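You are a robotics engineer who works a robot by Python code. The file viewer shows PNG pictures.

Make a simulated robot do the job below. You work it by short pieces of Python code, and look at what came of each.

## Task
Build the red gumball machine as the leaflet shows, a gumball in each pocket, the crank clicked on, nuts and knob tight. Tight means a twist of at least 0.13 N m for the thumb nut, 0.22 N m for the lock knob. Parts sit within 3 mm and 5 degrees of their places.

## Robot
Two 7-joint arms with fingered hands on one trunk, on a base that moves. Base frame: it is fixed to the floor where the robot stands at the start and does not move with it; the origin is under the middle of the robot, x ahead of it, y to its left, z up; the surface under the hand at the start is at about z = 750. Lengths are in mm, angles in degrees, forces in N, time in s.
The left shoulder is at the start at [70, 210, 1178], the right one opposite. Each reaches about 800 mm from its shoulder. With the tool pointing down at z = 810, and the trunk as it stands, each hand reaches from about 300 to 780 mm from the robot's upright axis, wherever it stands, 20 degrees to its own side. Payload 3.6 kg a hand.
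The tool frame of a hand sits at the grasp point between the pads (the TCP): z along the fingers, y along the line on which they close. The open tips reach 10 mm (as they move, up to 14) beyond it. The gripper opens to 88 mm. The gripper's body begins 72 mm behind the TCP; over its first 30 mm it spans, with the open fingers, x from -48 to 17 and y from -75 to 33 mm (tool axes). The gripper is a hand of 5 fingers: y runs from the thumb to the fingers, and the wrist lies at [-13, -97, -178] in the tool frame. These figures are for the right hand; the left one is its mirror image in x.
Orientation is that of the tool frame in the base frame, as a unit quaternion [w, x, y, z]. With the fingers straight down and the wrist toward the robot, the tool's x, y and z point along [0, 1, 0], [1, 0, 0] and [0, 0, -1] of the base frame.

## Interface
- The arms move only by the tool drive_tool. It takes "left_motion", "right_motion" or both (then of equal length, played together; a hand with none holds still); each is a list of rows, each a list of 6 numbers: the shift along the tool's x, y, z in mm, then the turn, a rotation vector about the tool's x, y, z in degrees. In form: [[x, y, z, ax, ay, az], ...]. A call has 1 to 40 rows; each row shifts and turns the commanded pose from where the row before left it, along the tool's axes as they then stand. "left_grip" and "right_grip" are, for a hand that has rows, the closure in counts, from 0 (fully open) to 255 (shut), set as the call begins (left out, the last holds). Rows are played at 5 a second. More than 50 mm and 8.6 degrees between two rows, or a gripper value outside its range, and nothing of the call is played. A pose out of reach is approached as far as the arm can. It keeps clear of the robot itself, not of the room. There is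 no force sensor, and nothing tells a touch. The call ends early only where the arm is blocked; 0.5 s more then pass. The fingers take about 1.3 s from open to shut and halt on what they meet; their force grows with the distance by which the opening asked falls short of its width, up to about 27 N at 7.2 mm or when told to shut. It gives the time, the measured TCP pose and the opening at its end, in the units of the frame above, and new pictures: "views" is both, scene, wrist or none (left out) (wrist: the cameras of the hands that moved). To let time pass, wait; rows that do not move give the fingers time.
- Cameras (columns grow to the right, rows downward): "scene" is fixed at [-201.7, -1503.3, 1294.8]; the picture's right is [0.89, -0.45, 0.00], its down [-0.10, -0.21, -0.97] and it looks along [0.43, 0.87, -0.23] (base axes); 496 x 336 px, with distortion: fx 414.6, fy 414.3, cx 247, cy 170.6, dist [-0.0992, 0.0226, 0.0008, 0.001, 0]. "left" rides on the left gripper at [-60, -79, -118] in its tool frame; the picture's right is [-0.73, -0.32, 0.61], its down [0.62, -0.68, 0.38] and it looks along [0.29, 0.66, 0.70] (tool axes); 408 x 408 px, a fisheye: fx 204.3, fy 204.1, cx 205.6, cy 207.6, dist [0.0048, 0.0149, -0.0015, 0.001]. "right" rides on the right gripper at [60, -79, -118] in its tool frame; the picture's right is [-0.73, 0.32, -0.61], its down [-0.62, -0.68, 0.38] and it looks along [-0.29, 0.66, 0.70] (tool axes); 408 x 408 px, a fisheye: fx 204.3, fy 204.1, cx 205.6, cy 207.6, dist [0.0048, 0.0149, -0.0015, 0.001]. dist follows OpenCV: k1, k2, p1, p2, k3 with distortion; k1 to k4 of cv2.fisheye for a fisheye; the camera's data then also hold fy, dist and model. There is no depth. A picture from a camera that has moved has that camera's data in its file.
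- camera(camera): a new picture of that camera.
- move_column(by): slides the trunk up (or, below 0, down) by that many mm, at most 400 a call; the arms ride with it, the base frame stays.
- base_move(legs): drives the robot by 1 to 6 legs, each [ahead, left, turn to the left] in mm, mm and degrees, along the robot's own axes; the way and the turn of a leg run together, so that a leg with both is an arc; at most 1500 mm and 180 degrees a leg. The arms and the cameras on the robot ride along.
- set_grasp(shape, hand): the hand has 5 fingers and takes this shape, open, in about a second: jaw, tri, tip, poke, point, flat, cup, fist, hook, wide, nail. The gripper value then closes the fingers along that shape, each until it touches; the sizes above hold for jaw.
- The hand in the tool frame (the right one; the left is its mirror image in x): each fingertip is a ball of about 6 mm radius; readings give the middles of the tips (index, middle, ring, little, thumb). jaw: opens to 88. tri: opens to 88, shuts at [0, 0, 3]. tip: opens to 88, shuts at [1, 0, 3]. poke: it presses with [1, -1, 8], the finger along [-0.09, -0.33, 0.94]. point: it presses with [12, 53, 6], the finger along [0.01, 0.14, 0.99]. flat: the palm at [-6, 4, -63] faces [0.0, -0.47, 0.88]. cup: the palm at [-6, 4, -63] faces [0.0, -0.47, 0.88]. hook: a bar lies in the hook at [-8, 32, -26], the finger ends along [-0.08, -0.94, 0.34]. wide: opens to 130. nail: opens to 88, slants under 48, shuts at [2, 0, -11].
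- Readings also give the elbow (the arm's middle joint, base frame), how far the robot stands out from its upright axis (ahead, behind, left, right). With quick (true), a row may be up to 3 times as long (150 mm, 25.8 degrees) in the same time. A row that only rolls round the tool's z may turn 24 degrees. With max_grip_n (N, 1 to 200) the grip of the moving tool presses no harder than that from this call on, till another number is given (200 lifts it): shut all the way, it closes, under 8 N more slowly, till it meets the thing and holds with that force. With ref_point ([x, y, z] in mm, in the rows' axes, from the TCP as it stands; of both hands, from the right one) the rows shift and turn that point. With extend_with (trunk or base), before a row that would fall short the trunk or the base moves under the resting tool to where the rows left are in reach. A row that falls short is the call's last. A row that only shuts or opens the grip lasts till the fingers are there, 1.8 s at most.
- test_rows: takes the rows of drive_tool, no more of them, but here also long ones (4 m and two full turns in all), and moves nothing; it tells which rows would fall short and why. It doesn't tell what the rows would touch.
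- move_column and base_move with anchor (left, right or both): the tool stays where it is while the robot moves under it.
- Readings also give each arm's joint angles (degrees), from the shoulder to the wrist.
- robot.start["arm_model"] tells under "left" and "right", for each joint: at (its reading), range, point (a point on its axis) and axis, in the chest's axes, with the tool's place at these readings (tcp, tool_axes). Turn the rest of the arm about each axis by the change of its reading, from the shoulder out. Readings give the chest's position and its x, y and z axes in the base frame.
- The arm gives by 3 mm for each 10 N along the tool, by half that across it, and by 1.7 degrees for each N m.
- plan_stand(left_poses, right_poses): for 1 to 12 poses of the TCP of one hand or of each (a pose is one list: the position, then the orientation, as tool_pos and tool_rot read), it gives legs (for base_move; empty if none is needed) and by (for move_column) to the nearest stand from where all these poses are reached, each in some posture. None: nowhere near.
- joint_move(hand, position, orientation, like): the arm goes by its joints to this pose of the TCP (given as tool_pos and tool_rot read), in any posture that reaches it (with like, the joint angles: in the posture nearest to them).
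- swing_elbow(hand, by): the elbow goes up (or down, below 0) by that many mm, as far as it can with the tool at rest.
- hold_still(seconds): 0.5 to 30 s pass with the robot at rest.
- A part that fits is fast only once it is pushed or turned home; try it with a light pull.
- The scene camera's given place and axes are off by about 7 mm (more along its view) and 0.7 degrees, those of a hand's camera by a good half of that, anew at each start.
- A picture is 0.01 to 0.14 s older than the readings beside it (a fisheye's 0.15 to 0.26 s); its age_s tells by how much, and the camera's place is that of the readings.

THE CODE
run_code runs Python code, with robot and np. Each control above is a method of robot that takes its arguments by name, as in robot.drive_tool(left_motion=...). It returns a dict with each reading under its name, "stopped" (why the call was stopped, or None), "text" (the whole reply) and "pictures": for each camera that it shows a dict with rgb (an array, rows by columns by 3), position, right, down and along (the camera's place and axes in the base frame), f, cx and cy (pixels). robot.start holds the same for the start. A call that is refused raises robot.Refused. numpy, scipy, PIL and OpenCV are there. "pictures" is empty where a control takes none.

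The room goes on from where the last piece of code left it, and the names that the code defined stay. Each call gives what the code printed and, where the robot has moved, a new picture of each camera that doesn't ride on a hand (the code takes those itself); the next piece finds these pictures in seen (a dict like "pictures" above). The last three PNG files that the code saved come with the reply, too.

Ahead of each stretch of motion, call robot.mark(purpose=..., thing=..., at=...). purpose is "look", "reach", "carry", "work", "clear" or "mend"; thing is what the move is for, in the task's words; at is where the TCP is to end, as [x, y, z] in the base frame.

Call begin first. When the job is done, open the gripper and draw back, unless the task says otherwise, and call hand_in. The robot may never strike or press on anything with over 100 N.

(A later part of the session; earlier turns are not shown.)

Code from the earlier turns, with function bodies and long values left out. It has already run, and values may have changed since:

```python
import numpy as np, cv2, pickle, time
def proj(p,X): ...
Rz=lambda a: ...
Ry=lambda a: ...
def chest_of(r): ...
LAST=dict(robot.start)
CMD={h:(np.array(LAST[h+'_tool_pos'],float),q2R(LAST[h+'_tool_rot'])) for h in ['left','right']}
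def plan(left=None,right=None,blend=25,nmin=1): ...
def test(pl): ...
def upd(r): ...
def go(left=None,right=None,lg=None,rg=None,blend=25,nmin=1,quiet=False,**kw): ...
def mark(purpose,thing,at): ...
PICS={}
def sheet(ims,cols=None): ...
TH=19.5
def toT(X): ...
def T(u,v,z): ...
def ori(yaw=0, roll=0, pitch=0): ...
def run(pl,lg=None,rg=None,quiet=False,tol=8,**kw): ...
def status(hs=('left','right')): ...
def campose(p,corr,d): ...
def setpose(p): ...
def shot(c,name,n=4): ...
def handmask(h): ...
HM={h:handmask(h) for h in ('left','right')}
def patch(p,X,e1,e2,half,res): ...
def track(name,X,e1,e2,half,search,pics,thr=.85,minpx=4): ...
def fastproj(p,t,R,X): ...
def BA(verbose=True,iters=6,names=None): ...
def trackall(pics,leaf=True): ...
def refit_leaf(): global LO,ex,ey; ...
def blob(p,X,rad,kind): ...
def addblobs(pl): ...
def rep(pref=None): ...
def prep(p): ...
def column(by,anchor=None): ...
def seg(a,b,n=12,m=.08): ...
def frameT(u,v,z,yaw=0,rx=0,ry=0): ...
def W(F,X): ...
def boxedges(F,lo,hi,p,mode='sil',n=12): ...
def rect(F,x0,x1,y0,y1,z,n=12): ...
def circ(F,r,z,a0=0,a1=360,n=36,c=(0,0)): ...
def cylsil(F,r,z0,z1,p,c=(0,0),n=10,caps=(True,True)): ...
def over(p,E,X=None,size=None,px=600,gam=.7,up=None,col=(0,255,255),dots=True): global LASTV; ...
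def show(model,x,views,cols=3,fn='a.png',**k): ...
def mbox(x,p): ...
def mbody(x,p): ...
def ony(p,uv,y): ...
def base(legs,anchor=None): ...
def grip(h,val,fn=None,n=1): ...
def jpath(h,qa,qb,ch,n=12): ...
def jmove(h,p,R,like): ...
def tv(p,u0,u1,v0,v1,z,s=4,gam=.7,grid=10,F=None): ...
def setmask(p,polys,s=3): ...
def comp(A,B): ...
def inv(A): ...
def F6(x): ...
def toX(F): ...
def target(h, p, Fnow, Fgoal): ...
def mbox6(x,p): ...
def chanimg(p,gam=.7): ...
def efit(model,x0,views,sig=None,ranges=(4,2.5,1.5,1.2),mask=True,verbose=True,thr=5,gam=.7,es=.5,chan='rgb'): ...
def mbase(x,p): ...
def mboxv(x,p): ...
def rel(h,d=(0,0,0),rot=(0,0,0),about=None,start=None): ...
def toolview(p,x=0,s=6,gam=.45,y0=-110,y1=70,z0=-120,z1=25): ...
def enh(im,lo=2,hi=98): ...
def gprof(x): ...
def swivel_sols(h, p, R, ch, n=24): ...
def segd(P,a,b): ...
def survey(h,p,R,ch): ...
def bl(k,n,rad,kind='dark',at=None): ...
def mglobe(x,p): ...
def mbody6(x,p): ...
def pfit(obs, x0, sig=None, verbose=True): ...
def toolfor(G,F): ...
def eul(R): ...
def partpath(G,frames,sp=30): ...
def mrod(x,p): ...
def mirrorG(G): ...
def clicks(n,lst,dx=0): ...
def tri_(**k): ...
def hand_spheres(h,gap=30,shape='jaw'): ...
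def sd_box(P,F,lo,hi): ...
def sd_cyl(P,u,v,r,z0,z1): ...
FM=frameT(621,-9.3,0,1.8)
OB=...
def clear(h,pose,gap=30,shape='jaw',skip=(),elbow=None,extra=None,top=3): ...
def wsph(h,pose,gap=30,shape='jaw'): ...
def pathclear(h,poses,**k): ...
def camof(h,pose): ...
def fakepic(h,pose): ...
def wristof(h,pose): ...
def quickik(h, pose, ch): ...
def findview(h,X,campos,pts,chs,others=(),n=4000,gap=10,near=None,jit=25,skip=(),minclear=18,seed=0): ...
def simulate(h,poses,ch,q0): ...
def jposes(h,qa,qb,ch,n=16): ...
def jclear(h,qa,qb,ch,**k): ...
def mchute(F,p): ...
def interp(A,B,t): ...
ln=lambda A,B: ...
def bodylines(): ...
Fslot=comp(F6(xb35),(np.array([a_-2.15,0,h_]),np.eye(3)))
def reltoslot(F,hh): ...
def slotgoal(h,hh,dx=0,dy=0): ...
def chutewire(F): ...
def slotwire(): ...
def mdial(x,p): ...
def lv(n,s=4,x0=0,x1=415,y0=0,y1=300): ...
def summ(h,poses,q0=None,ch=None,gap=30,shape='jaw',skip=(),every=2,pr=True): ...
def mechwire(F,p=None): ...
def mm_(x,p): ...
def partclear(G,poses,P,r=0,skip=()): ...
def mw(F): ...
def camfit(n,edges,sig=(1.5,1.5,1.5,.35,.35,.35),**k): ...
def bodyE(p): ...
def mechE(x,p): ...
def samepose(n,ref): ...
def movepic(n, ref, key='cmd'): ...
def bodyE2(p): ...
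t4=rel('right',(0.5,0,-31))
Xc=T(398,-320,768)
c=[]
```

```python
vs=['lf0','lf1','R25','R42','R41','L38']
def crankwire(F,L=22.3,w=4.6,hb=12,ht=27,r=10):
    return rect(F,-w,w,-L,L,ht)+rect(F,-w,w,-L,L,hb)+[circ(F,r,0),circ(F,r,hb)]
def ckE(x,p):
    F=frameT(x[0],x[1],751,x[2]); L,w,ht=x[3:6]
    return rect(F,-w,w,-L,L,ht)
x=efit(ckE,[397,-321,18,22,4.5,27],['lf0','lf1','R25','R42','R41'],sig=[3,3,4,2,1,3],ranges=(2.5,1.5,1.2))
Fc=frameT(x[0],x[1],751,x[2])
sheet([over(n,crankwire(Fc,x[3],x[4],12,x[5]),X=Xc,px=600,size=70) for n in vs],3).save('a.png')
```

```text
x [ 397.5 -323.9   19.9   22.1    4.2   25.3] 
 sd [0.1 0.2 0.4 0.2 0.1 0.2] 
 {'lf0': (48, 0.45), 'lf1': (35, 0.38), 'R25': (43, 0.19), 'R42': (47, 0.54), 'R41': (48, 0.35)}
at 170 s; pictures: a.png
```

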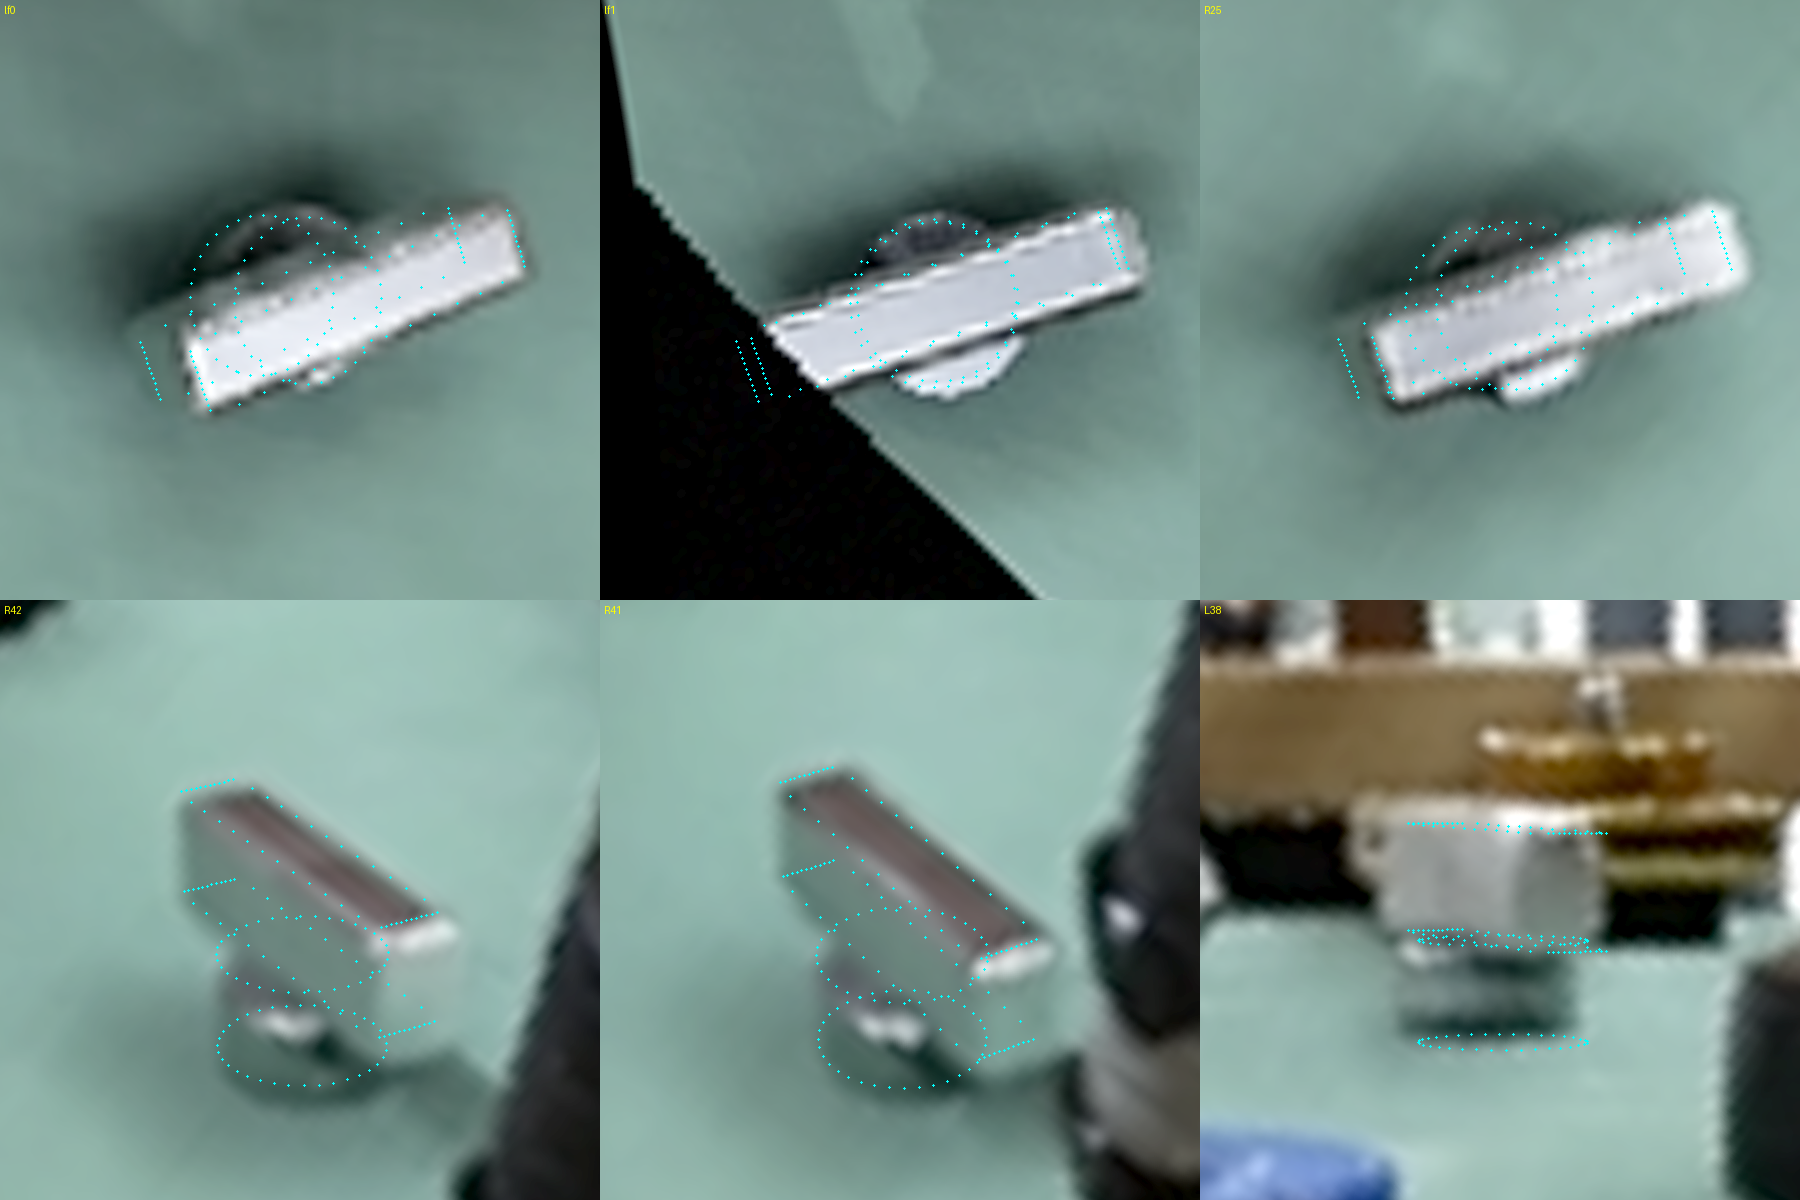

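```python
pickc=(T(397.5,-325,773.5),ori(110,0,0)); prec=(pickc[0]+[0,0,28],pickc[1])
a=rel('right',(-45,-5,8)); b=(T(440,-170,865),interp(a,prec,.62)[1]); c=(T(402,-305,825),interp(a,prec,.95)[1])
pl=plan(right=[a+(25,),b,c,prec+(25,)]); test(pl); S=summ('right',pl['right'],gap=70,shape='tri')
survey('right',*pickc,chest_of(LAST))
```

```text
16 rows: every row is in reach
right fingertips at the last pose, as now bent (base frame): [[447.0, -140.0, 799.0], [459.0, -131.0, 798.0], [504.0, -165.0, 848.0], [512.0, -160.0, 853.0], [514.0, -212.0, 800.0]]
right
[[  38.1   24.4  -85.6  109.5  -47.9  -43.9    0.     0.2  316.3 -406.3  965.1]
 [  37.5   29.8  -87.6  120.   -39.4  -48.3   -5.3    0.   306.6 -433.3  971.1]
 [  42.7   38.5  -88.9  128.2  -19.4  -47.8   -8.     0.   310.1 -474.5 1003.6]
 [  50.2   46.9  -91.7  132.7    1.1  -44.   -10.1    0.   311.4 -510.3 1044.5]
 [  60.6   54.1  -97.8  133.4   24.3  -37.1  -16.2    0.   309.9 -537.6 1089.4]
 [  75.2   60.5 -111.   130.4   56.2  -28.6  -35.     0.2  300.9 -559.8 1137.9]
 [  84.2   65.7 -120.7  123.    97.5  -31.9  -70.7    0.   281.6 -575.4 1162.9]
 [  81.4   67.  -120.4  112.8  114.9  -43.2  -87.7    0.   273.7 -578.8 1156.9]
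 [  80.2   66.4 -120.4  110.4  116.8  -44.5  -90.     0.   275.7 -577.3 1153.5]]
[((8, 0), 'mech'), ((8, 15), 'crank'), ((10, 0), 'body'), ((42, 15), 'table'), ((52, 15), 'leaf')]
dist 405 wrist [ 442. -412.  951.]
  ph 60 [  83.   61. -130.  106.  123.  -38.  -97.] elbow [ 298. -565. 1154.] margin 17 j3 leaf 168 rod 441
  ph 75 [ 59.  66. -98. 106. 109. -49. -89.] elbow [ 260. -576. 1112.] margin 32 j6 leaf 168 rod 441
  ph 90 [ 31.  64. -63. 106.  98. -61. -85.] elbow [ 225. -572. 1065.] margin 20 j6 leaf 168 rod 441
  ph 105 [ 12.  57. -38. 106.  89. -73. -84.] elbow [ 195. -554. 1019.] margin 8 j6 leaf 168 rod 441
at 170 s; pictures: scene
```

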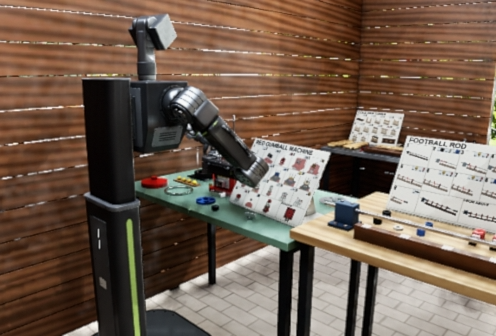

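```python
mark('reach','crank',prec[0])
run(pl,rg=72)
shot('right','R49'); print(LAST['right_fingertips'])
Fc=frameT(397.5,-325,751,20)
sheet([over('R49',crankwire(Fc,24,5,11,26,11),X=T(397.5,-325,775),px=900,size=110),tv('R49',350,450,-385,-265,777,s=7)]).save('a.png')
```

```text
right T [ 399.3 -325.3  801.3] errT [ 1.8 -0.3 -0.2] rerr [-0.  0.  0.] gap 64.3 
   q [79.8, 67.0, -119.9, 110.5, 116.5, -44.8, -90.2] elbowT [ 275.3 -574.1 1151.4]
t 174.2 chestT [  67.   -94.3 1192.3] stopped None
[[6.2, 37.6, 3.8], [-6.3, 37.3, 4.2], [-21.0, -6.8, -46.2], [-31.3, -7.0, -51.2], [0.1, -38.3, 3.0]]
at 174 s; pictures: scene, a.png
```

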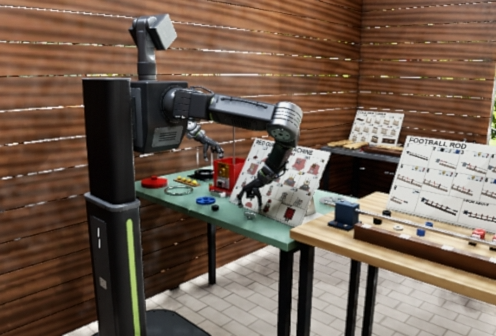

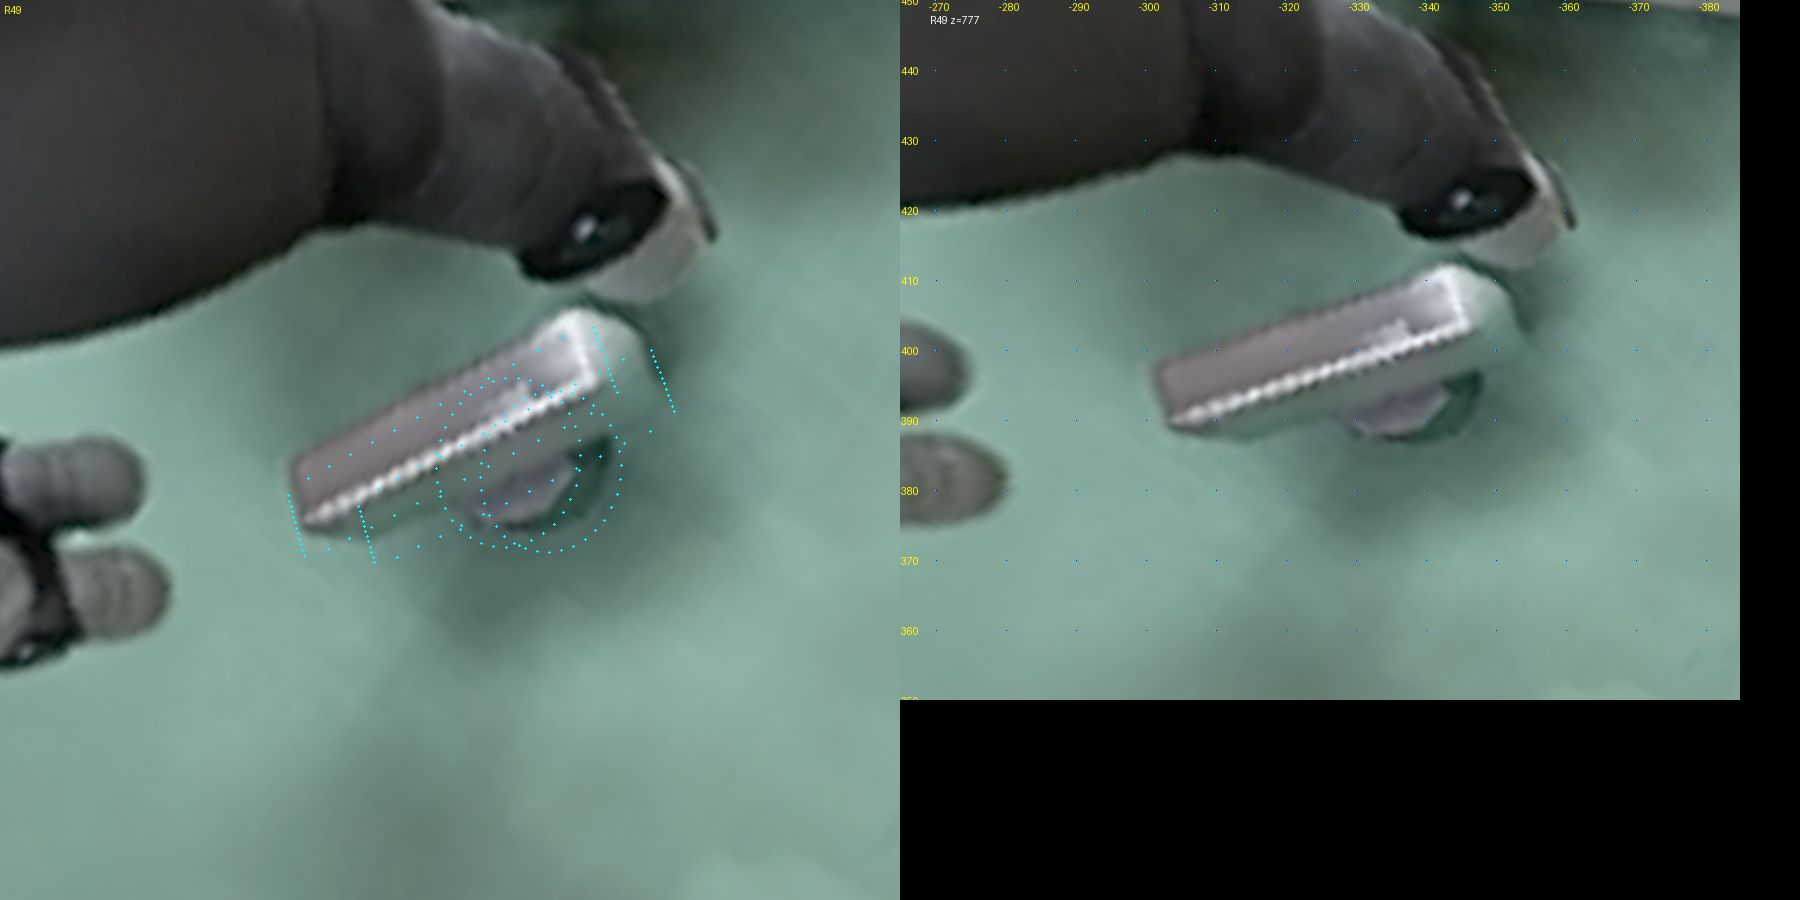

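```python
pickc=(T(398.5,-323.4,773.8),ori(109,0,0))
mark('reach','crank',pickc[0])
go(right=[pickc+(14,)])
shot('right','R50'); p=PICS['R50']
def ck2(x,p):
    F=frameT(x[0],x[1],751,x[2]); L,w,ht=x[3:6]
    return rect(F,-w,w,-L,L,ht)
x=efit(ck2,[400.3,-323.6,18.8,22.7,4.7,26],['R49','R50'],sig=[2,2,2,1,.5,2],ranges=(2.5,1.5,1.2))
Fc=frameT(x[0],x[1],751,x[2]); print('in tool',W(comp(inv(p['toolb']),Fc),[(0,-22.7,19),(0,22.7,19)]))
tips=[circ(p['toolb'],6,t[2],c=t[:2],n=16) for t in np.array(LAST['right_fingertips'])[[0,1,4]]]
sheet([over('R50',crankwire(Fc,x[3],x[4],11,x[5],10)+tips,X=T(399,-324,770),px=900,size=100),tv('R50',350,450,-385,-265,777,s=7)]).save('a.png')
```

```text
right T [ 401.6 -323.8  772.1] errT [ 3.1 -0.4 -1.7] rerr [ 0.1  0.2 -0.1] gap 64.3 
   q [76.8, 63.7, -121.5, 106.5, 118.6, -40.7, -93.1] elbowT [ 285.7 -570.8 1143.2]
t 175.1 chestT [  67.1  -94.2 1192.4] stopped None
x [ 400.3 -323.6   18.8   22.7    4.7   26. ] 
 sd [2.  2.  2.  1.  0.5 2. ] 
 {}
in tool [[  0.8 -23.2   1.9]
 [  0.7  22.2   2. ]]
at 175 s; pictures: scene, a.png
```

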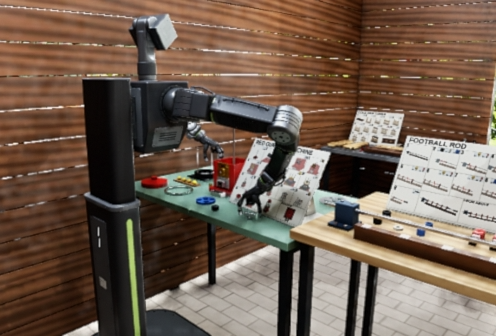

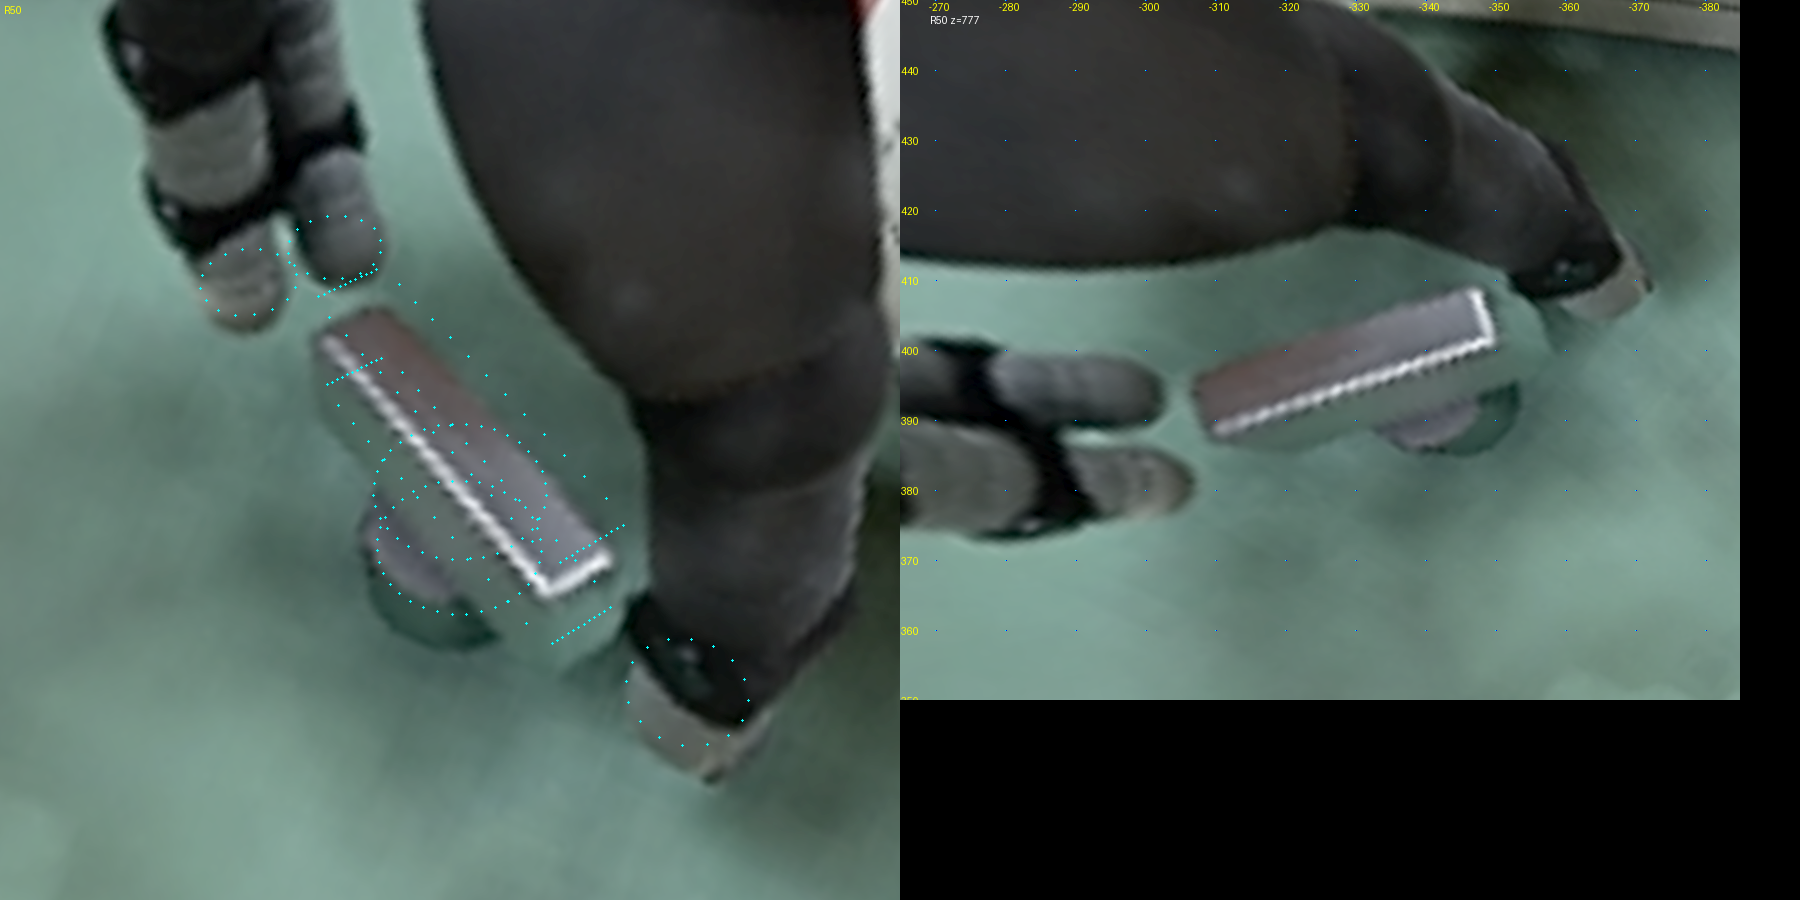

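```python
shot('right','R51'); p=PICS['R51']; print(p['age_s'],PICS['R50']['age_s'],toT(p['tool'][0]),toT(PICS['R50']['tool'][0]),LAST['t'])
sheet([tv(n,350,450,-385,-265,777,s=7) for n in ('R50','R51')]).save('a.png')
```

```text
0.231 0.231 [ 401.6 -323.8  772.1] [ 401.6 -323.8  772.1] 175.1
at 175 s; pictures: a.png
```

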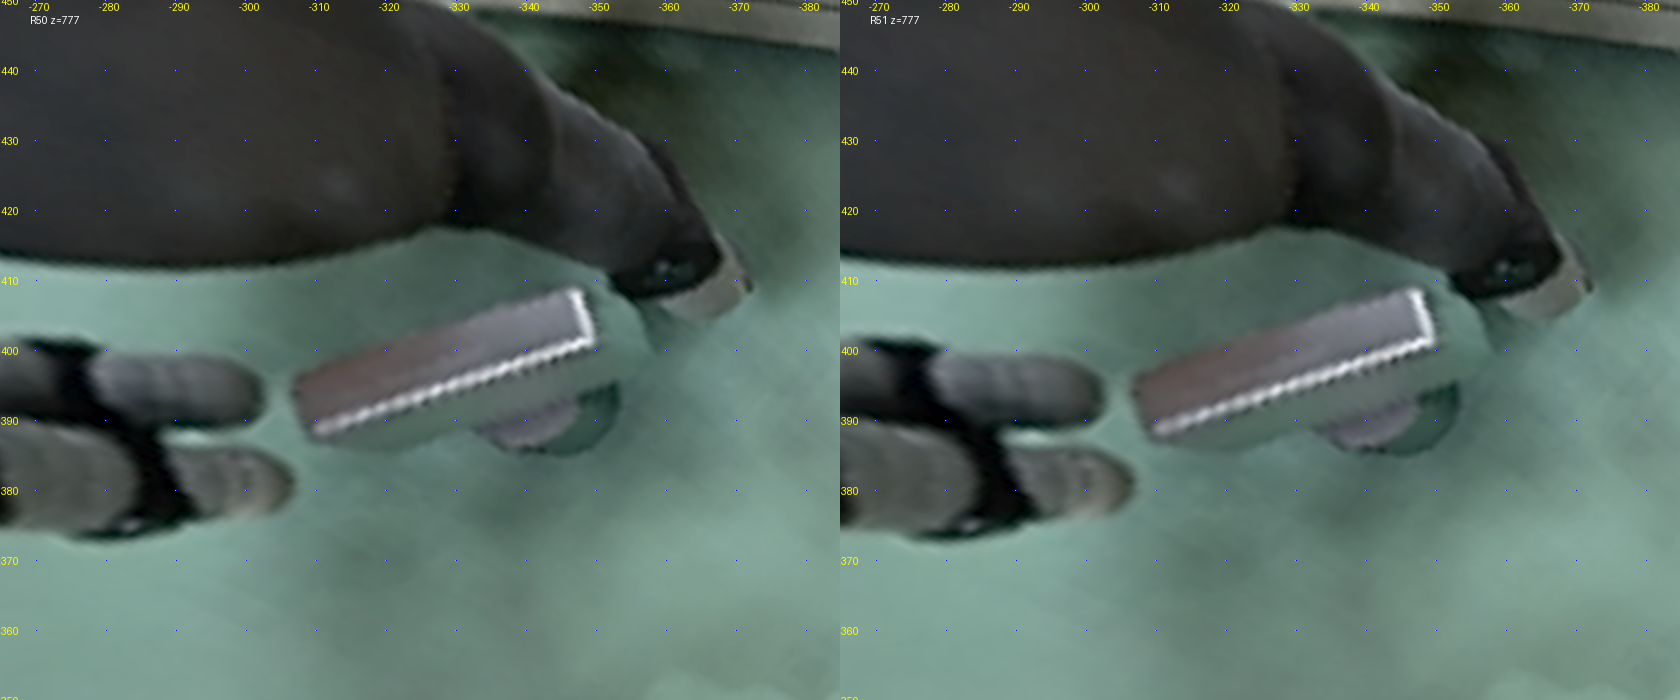

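```python
upd(robot.hold_still(seconds=0.5)); status(['right'])
shot('right','R52'); p=PICS['R52']
sheet([tv(n,350,450,-385,-265,777,s=7) for n in ('R50','R52')]).save('a.png')
```

```text
right T [ 401.5 -323.8  772.1] errT [ 3.  -0.4 -1.7] rerr [ 0.   0.2 -0.1] gap 64.3 
   q [76.8, 63.7, -121.5, 106.5, 118.5, -40.6, -93.0] elbowT [ 285.7 -570.8 1143.2]
t 175.6 chestT [  67.   -94.2 1192.4] stopped None
at 176 s; pictures: scene, a.png
```

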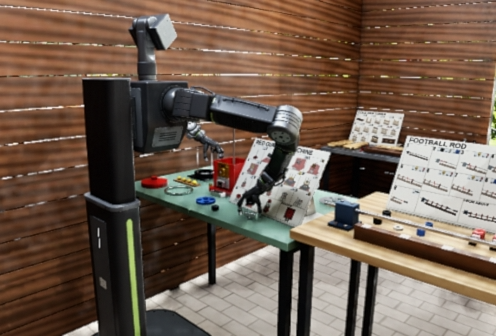

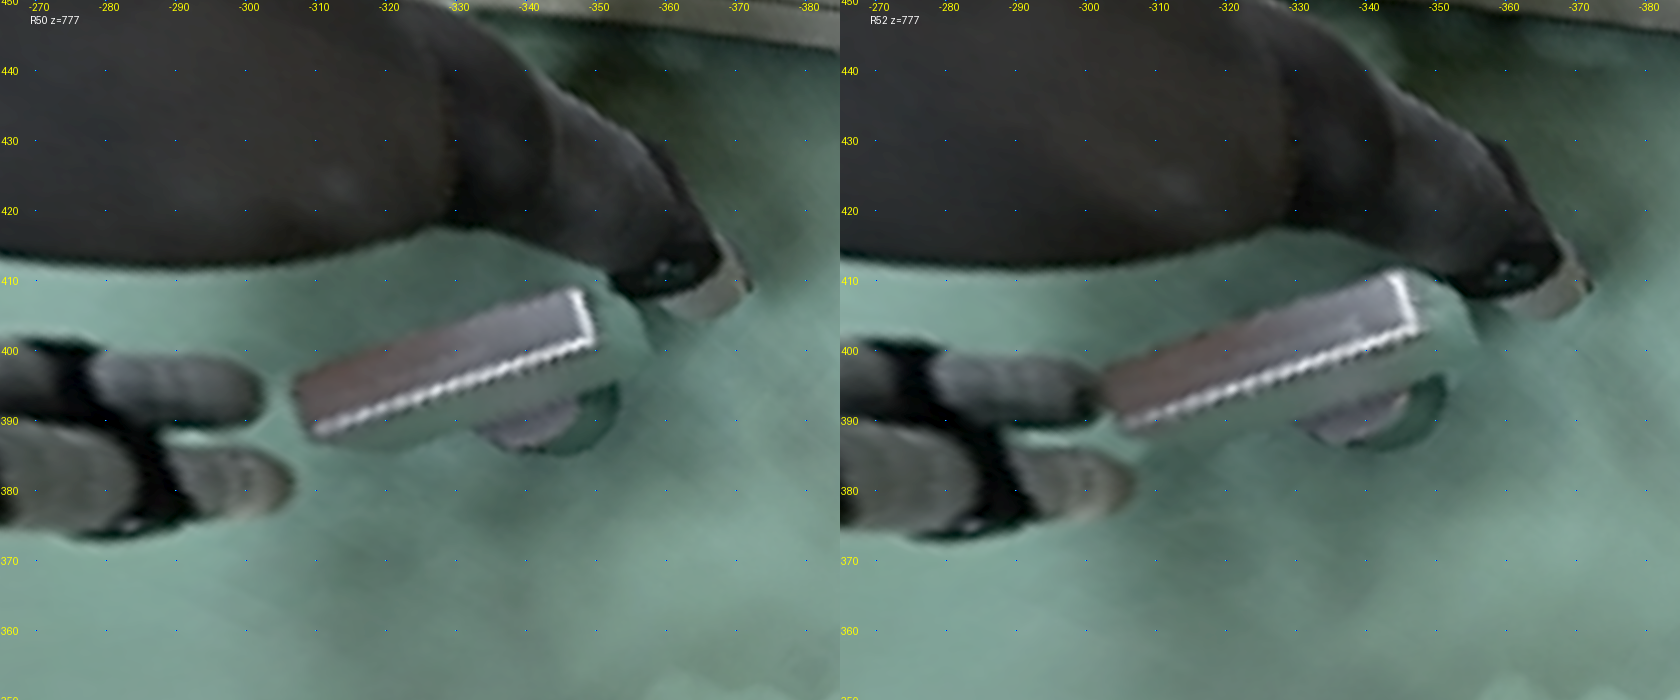

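```python
SET={'t':LAST['t']}
def settle():
    if LAST['t']>SET['t']+1e-6:
        upd(robot.hold_still(seconds=0.5)); SET['t']=LAST['t']
def shots(k,cams=('left','right')):
    settle()
    for c in cams: shot(c,c[0].upper()+str(k))
go(right=[rel('right',(-1.6,-0.4,1.0))+(3,)],quiet=True)
grip('right',255,200)
shots(53,['right'])
sheet([over('R53',crankwire(Fc,22.7,4.7,11,26,10),X=T(399,-324,770),px=900,size=100),tv('R53',350,450,-385,-265,777,s=7)]).save('a.png')
```

```text
right gap 44.9 [[7.1, 24.7, 4.5], [-6.7, 27.1, 3.0], [-21.0, -6.8, -46.2], [-31.3, -7.0, -51.2], [0.0, -33.1, 3.0]] T [ 396.9 -324.   774.2] t 177.7 None
at 178 s; pictures: scene, a.png
```

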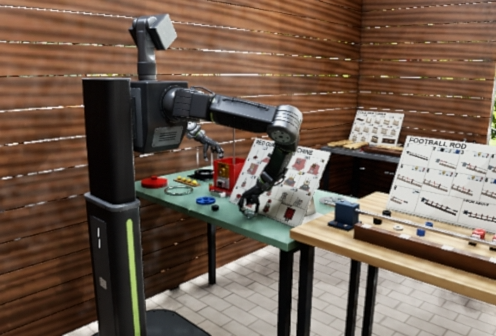

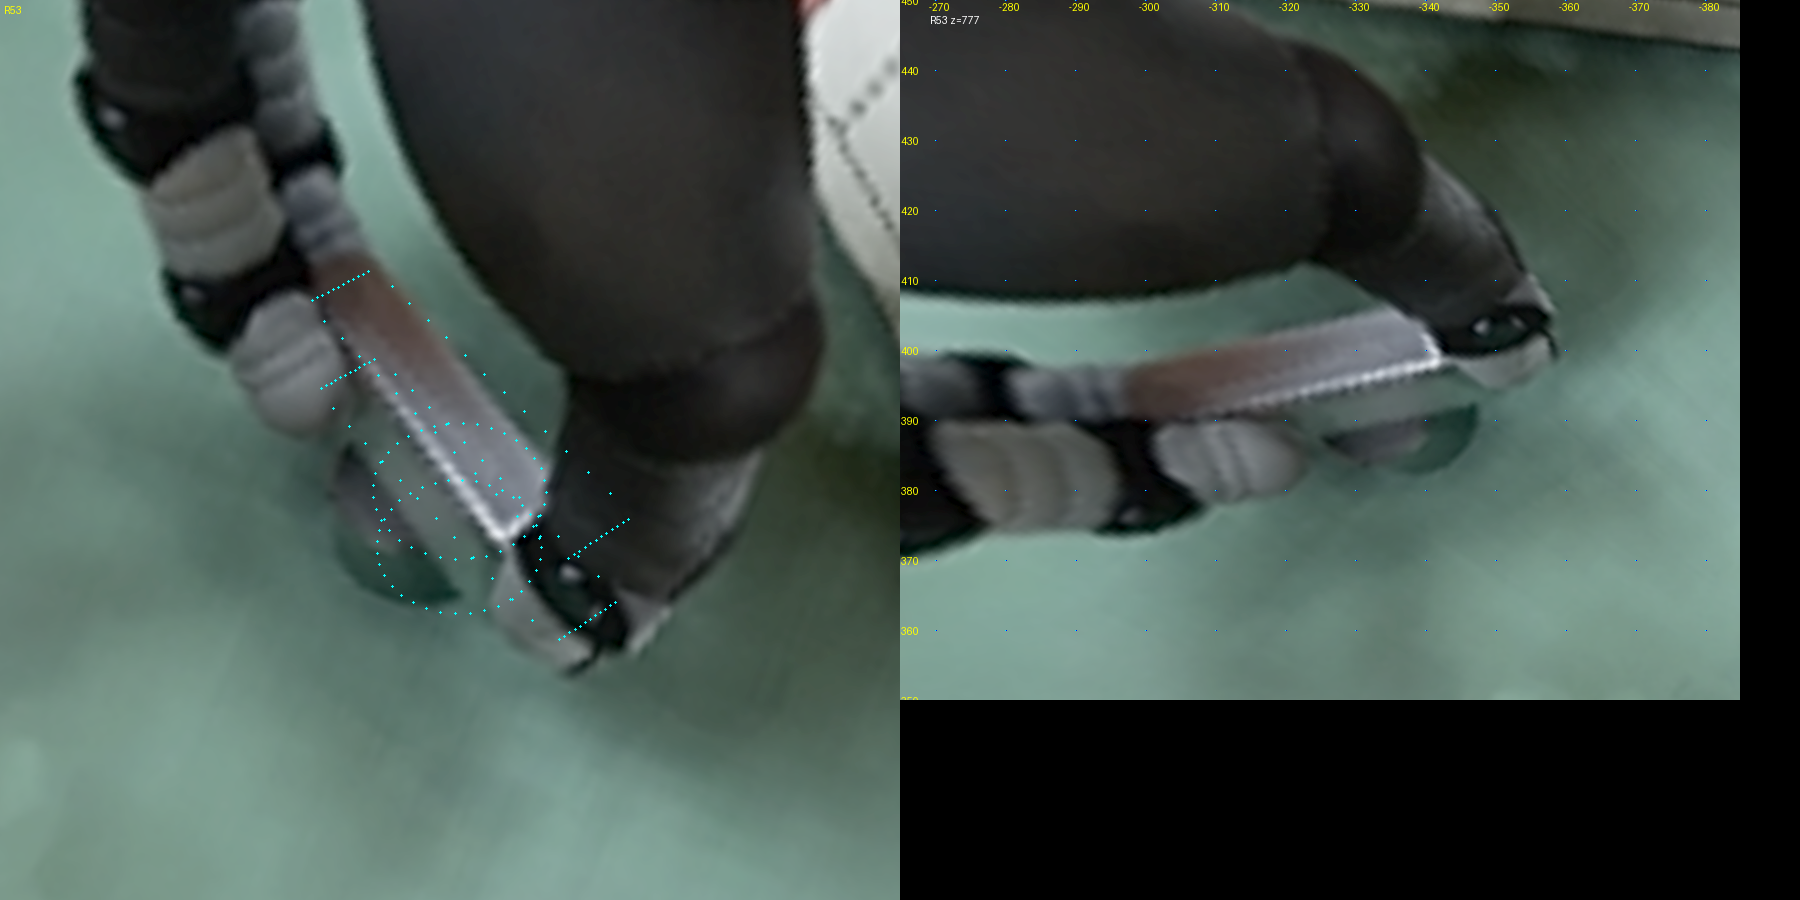

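```python
print(LAST['right_fingertips'],LAST['right_finger_gap']); status(['right'])
p=PICS['R53']
tips=[circ(p['toolb'],6,t[2],c=t[:2],n=16) for t in np.array(LAST['right_fingertips'])[[0,1,4]]]
Ft=(p['toolb'][0],p['toolb'][1]@np.array([[0,1,0],[1,0,0],[0,0,-1.]]))
sheet([over('R53',tips,X=T(399,-324,770),px=900,size=100),tv('R53',-50,50,-50,50,3,s=9,F=Ft)]).save('a.png')
```

```text
[[6.5, 10.2, 0.2], [-9.0, 31.6, 4.0], [-20.8, -6.1, -50.3], [-30.8, -6.1, -54.9], [2.5, -23.6, 2.1]] 32.6
right T [ 396.8 -323.9  774.5] errT [-0.1 -0.1 -0.3] rerr [ 0.1  0.2 -0.1] gap 32.6 
   q [77.0, 64.1, -121.6, 107.2, 118.1, -40.6, -92.6] elbowT [ 281.1 -572.8 1145.7]
t 178.2 chestT [  66.9  -94.2 1192.4] stopped None
at 178 s; pictures: a.png
```

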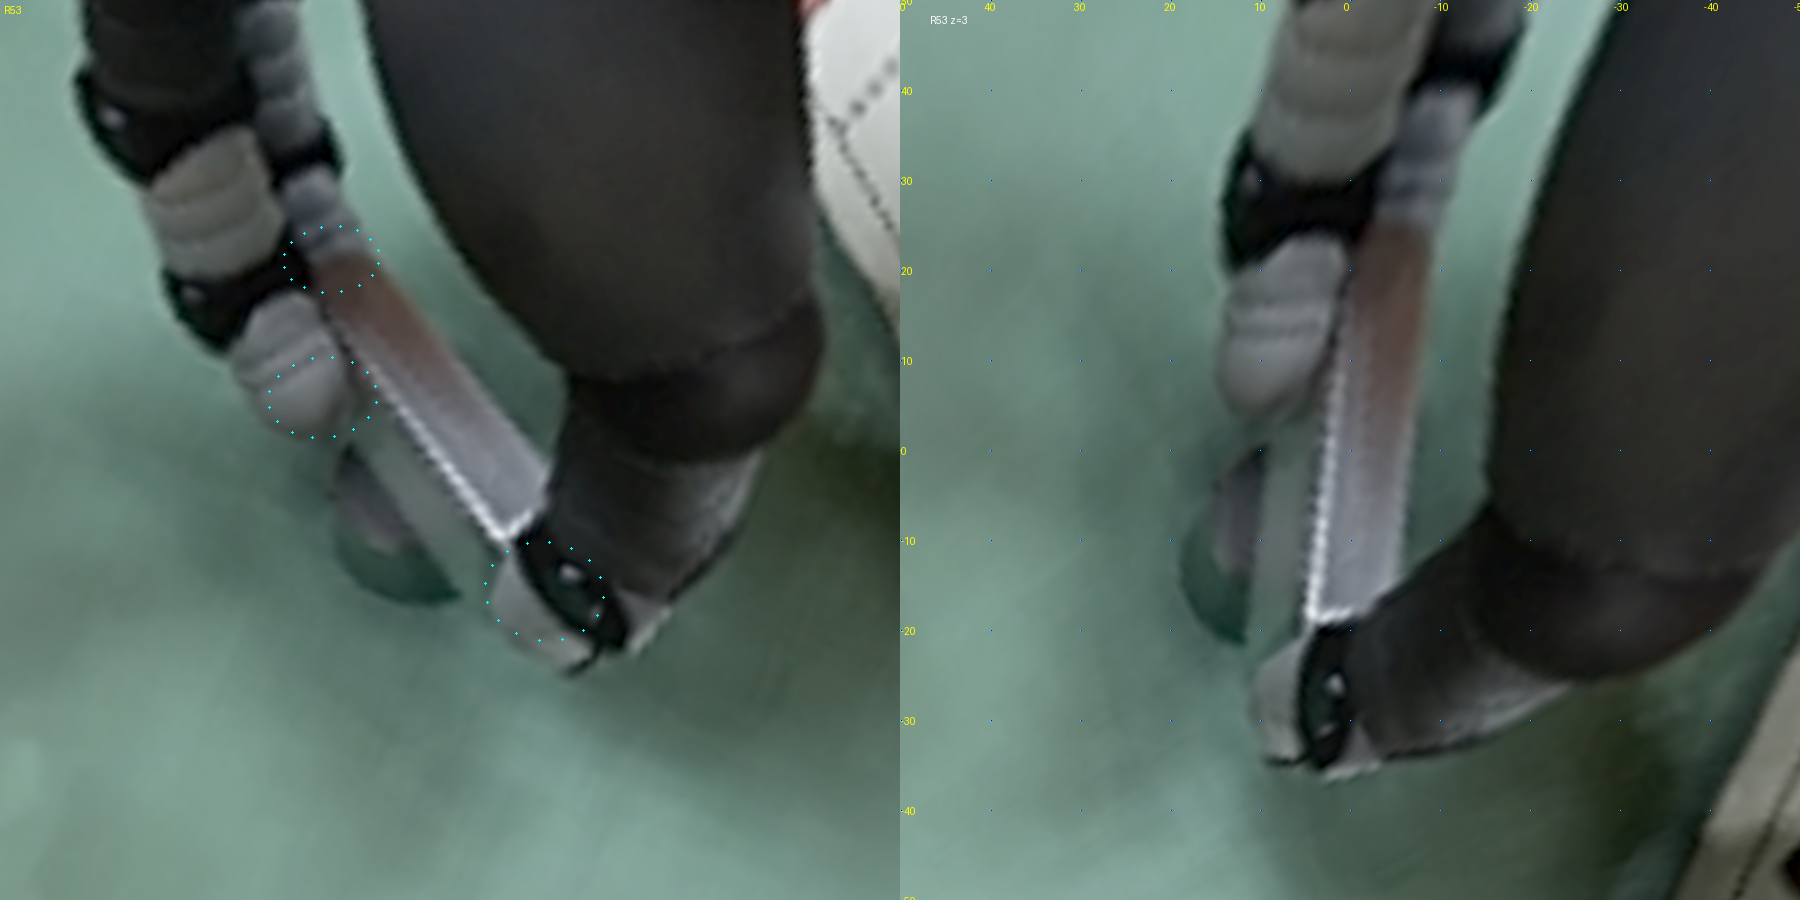

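```python
ch=chest_of(LAST)
Fsh=comp(slotgoal(-66,33),(np.array([0,0,-6.]),np.eye(3)))  # plate frame at the shaft axis, x front
Rflip=np.array([[0,0,1],[0,-1,0],[1,0,0.]])
Fc=frameT(398,-321,751,11)
for yaw in (191,11):
  for roll in (-25,0,25):
    pk=(T(398,-321,774),ori(yaw,roll,0)); print('=== yaw',yaw,'roll',roll); survey('right',*pk,ch); print(clear('right',pk,30,'tri',skip=('crank',)))
for roll in (-25,0,25):
    Rp=Rz(TH+2.2)@np.array([[0,0,1],[-1,0,0],[0,-1,0.]])@Ry(roll); pp=(W(Fsh,[13.6+22,0,0]),Rp); print('=== place roll',roll,toT(pp[0])); survey('right',*pp,ch); print(clear('right',pp,10,'tri',skip=('mech',)))
```

```text
=== yaw 191 roll -25
dist 452 wrist [ 505. -365.  940.]
  ph 60 [  82.   47. -128.   94.  123.  -71. -171.] elbow [ 356. -515. 1143.] margin 1 j7 leaf 123 rod 375
  ph 75 [  67.   52. -106.   94.  111.  -81. -165.] elbow [ 327. -531. 1103.] margin 0 j6 leaf 123 rod 375
[(-13, 'leaf'), (12, 'table'), (15, 'strut')]
=== yaw 191 roll 0
dist 430 wrist [ 491. -290.  952.]
  ph 45 [  94.   29. -146.  100.  120.  -62. -144.] elbow [ 411. -442. 1189.] margin 1 j3 leaf 134 rod 310
  ph 60 [  86.   38. -131.  100.  108.  -73. -139.] elbow [ 389. -477. 1153.] margin 8 j6 leaf 136 rod 310
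[(14, 'table'), (15, 'leaf'), (93, 'strut')]
=== yaw 191 roll 25
dist 440 wrist [ 477. -218.  930.]
  ph 45 [  91.   17. -146.   97.  111.  -72. -117.] elbow [ 434. -378. 1171.] margin 1 j3 leaf 138 rod 254
[(10, 'table'), (24, 'leaf'), (67, 'strut')]
=== yaw 11 roll -25
dist 298 wrist [ 291. -277.  940.]
  ph 135 [-13.  42. -38. 132. -19. -78.  36.] elbow [ 102. -500.  955.] margin 3 j6 leaf 309 rod 425
  ph 150 [-22.  31. -26. 132. -22. -73.  22.] elbow [  57. -454.  933.] margin 8 j6 leaf 309 rod 425
  ph 165 [-27.  19. -17. 132. -22. -68.   9.] elbow [  24. -396.  919.] margin 12 j4 leaf 309 rod 425
  ph 180 [-30.   6.  -9. 132. -22. -63.  -5.] elbow [   4. -331.  914.] margin 12 j4 leaf 309 rod 425
[(12, 'table'), (35, 'leaf'), (109, 'knob')]
=== yaw 11 roll 0
dist 298 wrist [ 305. -352.  952.]
  ph 60 [  76.   65. -137.  132.   -7.  -54.  102.] elbow [ 272. -577. 1137.] margin 10 j3 leaf 301 rod 466
  ph 75 [ 44.  72. -99. 132.  -2. -53.  85.] elbow [ 216. -589. 1100.] margin 12 j4 leaf 306 rod 466
  ph 90 [  4.  69. -55. 132.   3. -53.  68.] elbow [ 161. -583. 1060.] margin 12 j4 leaf 306 rod 466
  ph 105 [-16.  59. -30. 132.   7. -54.  51.] elbow [ 111. -561. 1020.] margin 12 j4 leaf 306 rod 466
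  ph 120 [-25.  46. -16. 132.  11. -57.  34.] elbow [  69. -522.  982.] margin 12 j4 leaf 306 rod 466
  ph 135 [-28.  33.  -7. 132.  14. -60.  18.] elbow [  38. -471.  950.] margin 12 j4 leaf 306 rod 466
  ph 150 [-29.  20.   0. 132.  16. -64.   2.] elbow [  19. -410.  926.] margin 12 j4 leaf 306 rod 466
  ph 165 [-28.   7.   7. 132.  17. -67. -12.] elbow [  15. -344.  911.] margin 12 j4 leaf 306 rod 466
  ph 180 [-26.  -7.  13. 132.  16. -71. -27.] elbow [  26. -277.  905.] margin 10 j6 leaf 306 rod 466
[(14, 'table'), (32, 'leaf'), (135, 'knob')]
=== yaw 11 roll 25
dist 342 wrist [ 319. -424.  930.]
  ph 60 [  52.   78. -108.  122.  -12.  -17.  110.] elbow [ 199. -601. 1130.] margin 22 j4 leaf 289 rod 514
  ph 75 [ -5.  75. -45. 122.  24. -18.  65.] elbow [ 147. -597. 1092.] margin 22 j4 leaf 289 rod 514
  ph 90 [-24.  64. -19. 122.  45. -26.  36.] elbow [ 101. -578. 1051.] margin 22 j4 leaf 289 rod 514
  ph 105 [-30.  52.  -7. 122.  52. -36.  19.] elbow [  64. -545. 1010.] margin 22 j4 leaf 289 rod 514
  ph 120 [-30.  39.   2. 122.  55. -47.   7.] elbow [  39. -499.  972.] margin 22 j4 leaf 289 rod 514
  ph 135 [-29.  26.   9. 122.  54. -58.  -3.] elbow [  27. -445.  939.] margin 22 j4 leaf 289 rod 514
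  ph 150 [-26.  14.  16. 122.  51. -69. -12.] elbow [  29. -385.  914.] margin 12 j6 leaf 289 rod 514
  ph 165 [-22.   1.  23. 122.  47. -79. -21.] elbow [  46. -325.  898.] margin 2 j6 leaf 289 rod 514
[(10, 'table'), (27, 'leaf'), (107, 'strut')]
=== place roll -25 [522.2 -12.9 860.5]
dist 394 wrist [358. -83. 957.]
  ph 45 [  95.  -11. -144.  109.   12.  -66.  -40.] elbow [ 434. -234. 1197.] margin 3 j3 leaf 215 rod 267
  ph 60 [  88.   -1. -136.  109.    9.  -68.  -54.] elbow [ 440. -279. 1159.] margin 11 j3 leaf 215 rod 270
  ph 75 [  79.    7. -127.  109.    6.  -70.  -67.] elbow [ 433. -318. 1115.] margin 11 j6 leaf 204 rod 272
  ph 90 [  68.   13. -116.  109.    2.  -71.  -80.] elbow [ 414. -349. 1068.] margin 10 j6 leaf 200 rod 272
  ph 105 [  57.   17. -104.  109.   -2.  -71.  -93.] elbow [ 383. -368. 1021.] margin 10 j6 leaf 214 rod 272
  ph 120 [  44.   18.  -91.  109.   -6.  -70. -107.] elbow [ 344. -375.  977.] margin 11 j6 leaf 215 rod 272
  ph 135 [  32.   17.  -78.  109.   -9.  -68. -120.] elbow [ 299. -369.  939.] margin 13 j6 leaf 215 rod 272
  ph 150 [  20.   13.  -66.  109.  -12.  -66. -133.] elbow [ 250. -351.  910.] margin 15 j6 leaf 215 rod 272
  ph 165 [  10.    7.  -55.  109.  -15.  -63. -147.] elbow [ 202. -322.  892.] margin 18 j6 leaf 215 rod 272
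  ph 180 [   0.   -0.  -45.  109.  -16.  -59. -160.] elbow [ 157. -284.  886.] margin 12 j7 leaf 215 rod 272
[(7, 'chute'), (22, 'body'), (44, 'wheel')]
=== place roll 0 [522.2 -12.9 860.5]
dist 434 wrist [344.  -7. 957.]
  ph 45 [  95.  -23. -141.   99.   40.  -76.  -33.] elbow [ 411. -168. 1193.] margin 0 j2 leaf 249 rod 255
  ph 180 [   5.   -8.  -55.   99.  -41.  -74. -128.] elbow [ 180. -242.  894.] margin 7 j6 leaf 250 rod 276
[(8, 'chute'), (24, 'body'), (45, 'wheel')]
=== place roll 25 [522.2 -12.9 860.5]
dist 497 wrist [363.  68. 957.]
[(6, 'chute'), (20, 'body'), (46, 'base')]
at 178 s; pictures: none, as the robot has not moved
```

```python
mark('carry','crank',rel('right',(0,0,15))[0])
go(right=[rel('right',(0,0,15))+(8,)])
shots(54,['right']); print(LAST['right_fingertips'])
def toolF(p): return (p['toolb'][0],p['toolb'][1]@np.array([[0,1,0],[1,0,0],[0,0,-1.]]))
sheet([tv(n,-50,50,-50,50,3,s=9,F=toolF(PICS[n])) for n in ('R53','R54')]).save('a.png')
```

```text
right T [ 396.8 -324.9  787.9] errT [-0.1 -1.1 -1.9] rerr [ 0.   0.1 -0.1] gap 32.6 
   q [78.8, 65.8, -121.2, 109.3, 117.1, -42.2, -90.8] elbowT [ 277.2 -575.2 1148.7]
t 179.1 chestT [  66.8  -94.2 1192.4] stopped None
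[[7.1, 13.3, 1.9], [-8.3, 30.2, 3.8], [-20.4, -4.0, -54.7], [-31.3, -4.5, -58.4], [-0.2, -23.8, 1.0]]
at 180 s; pictures: scene, a.png
```

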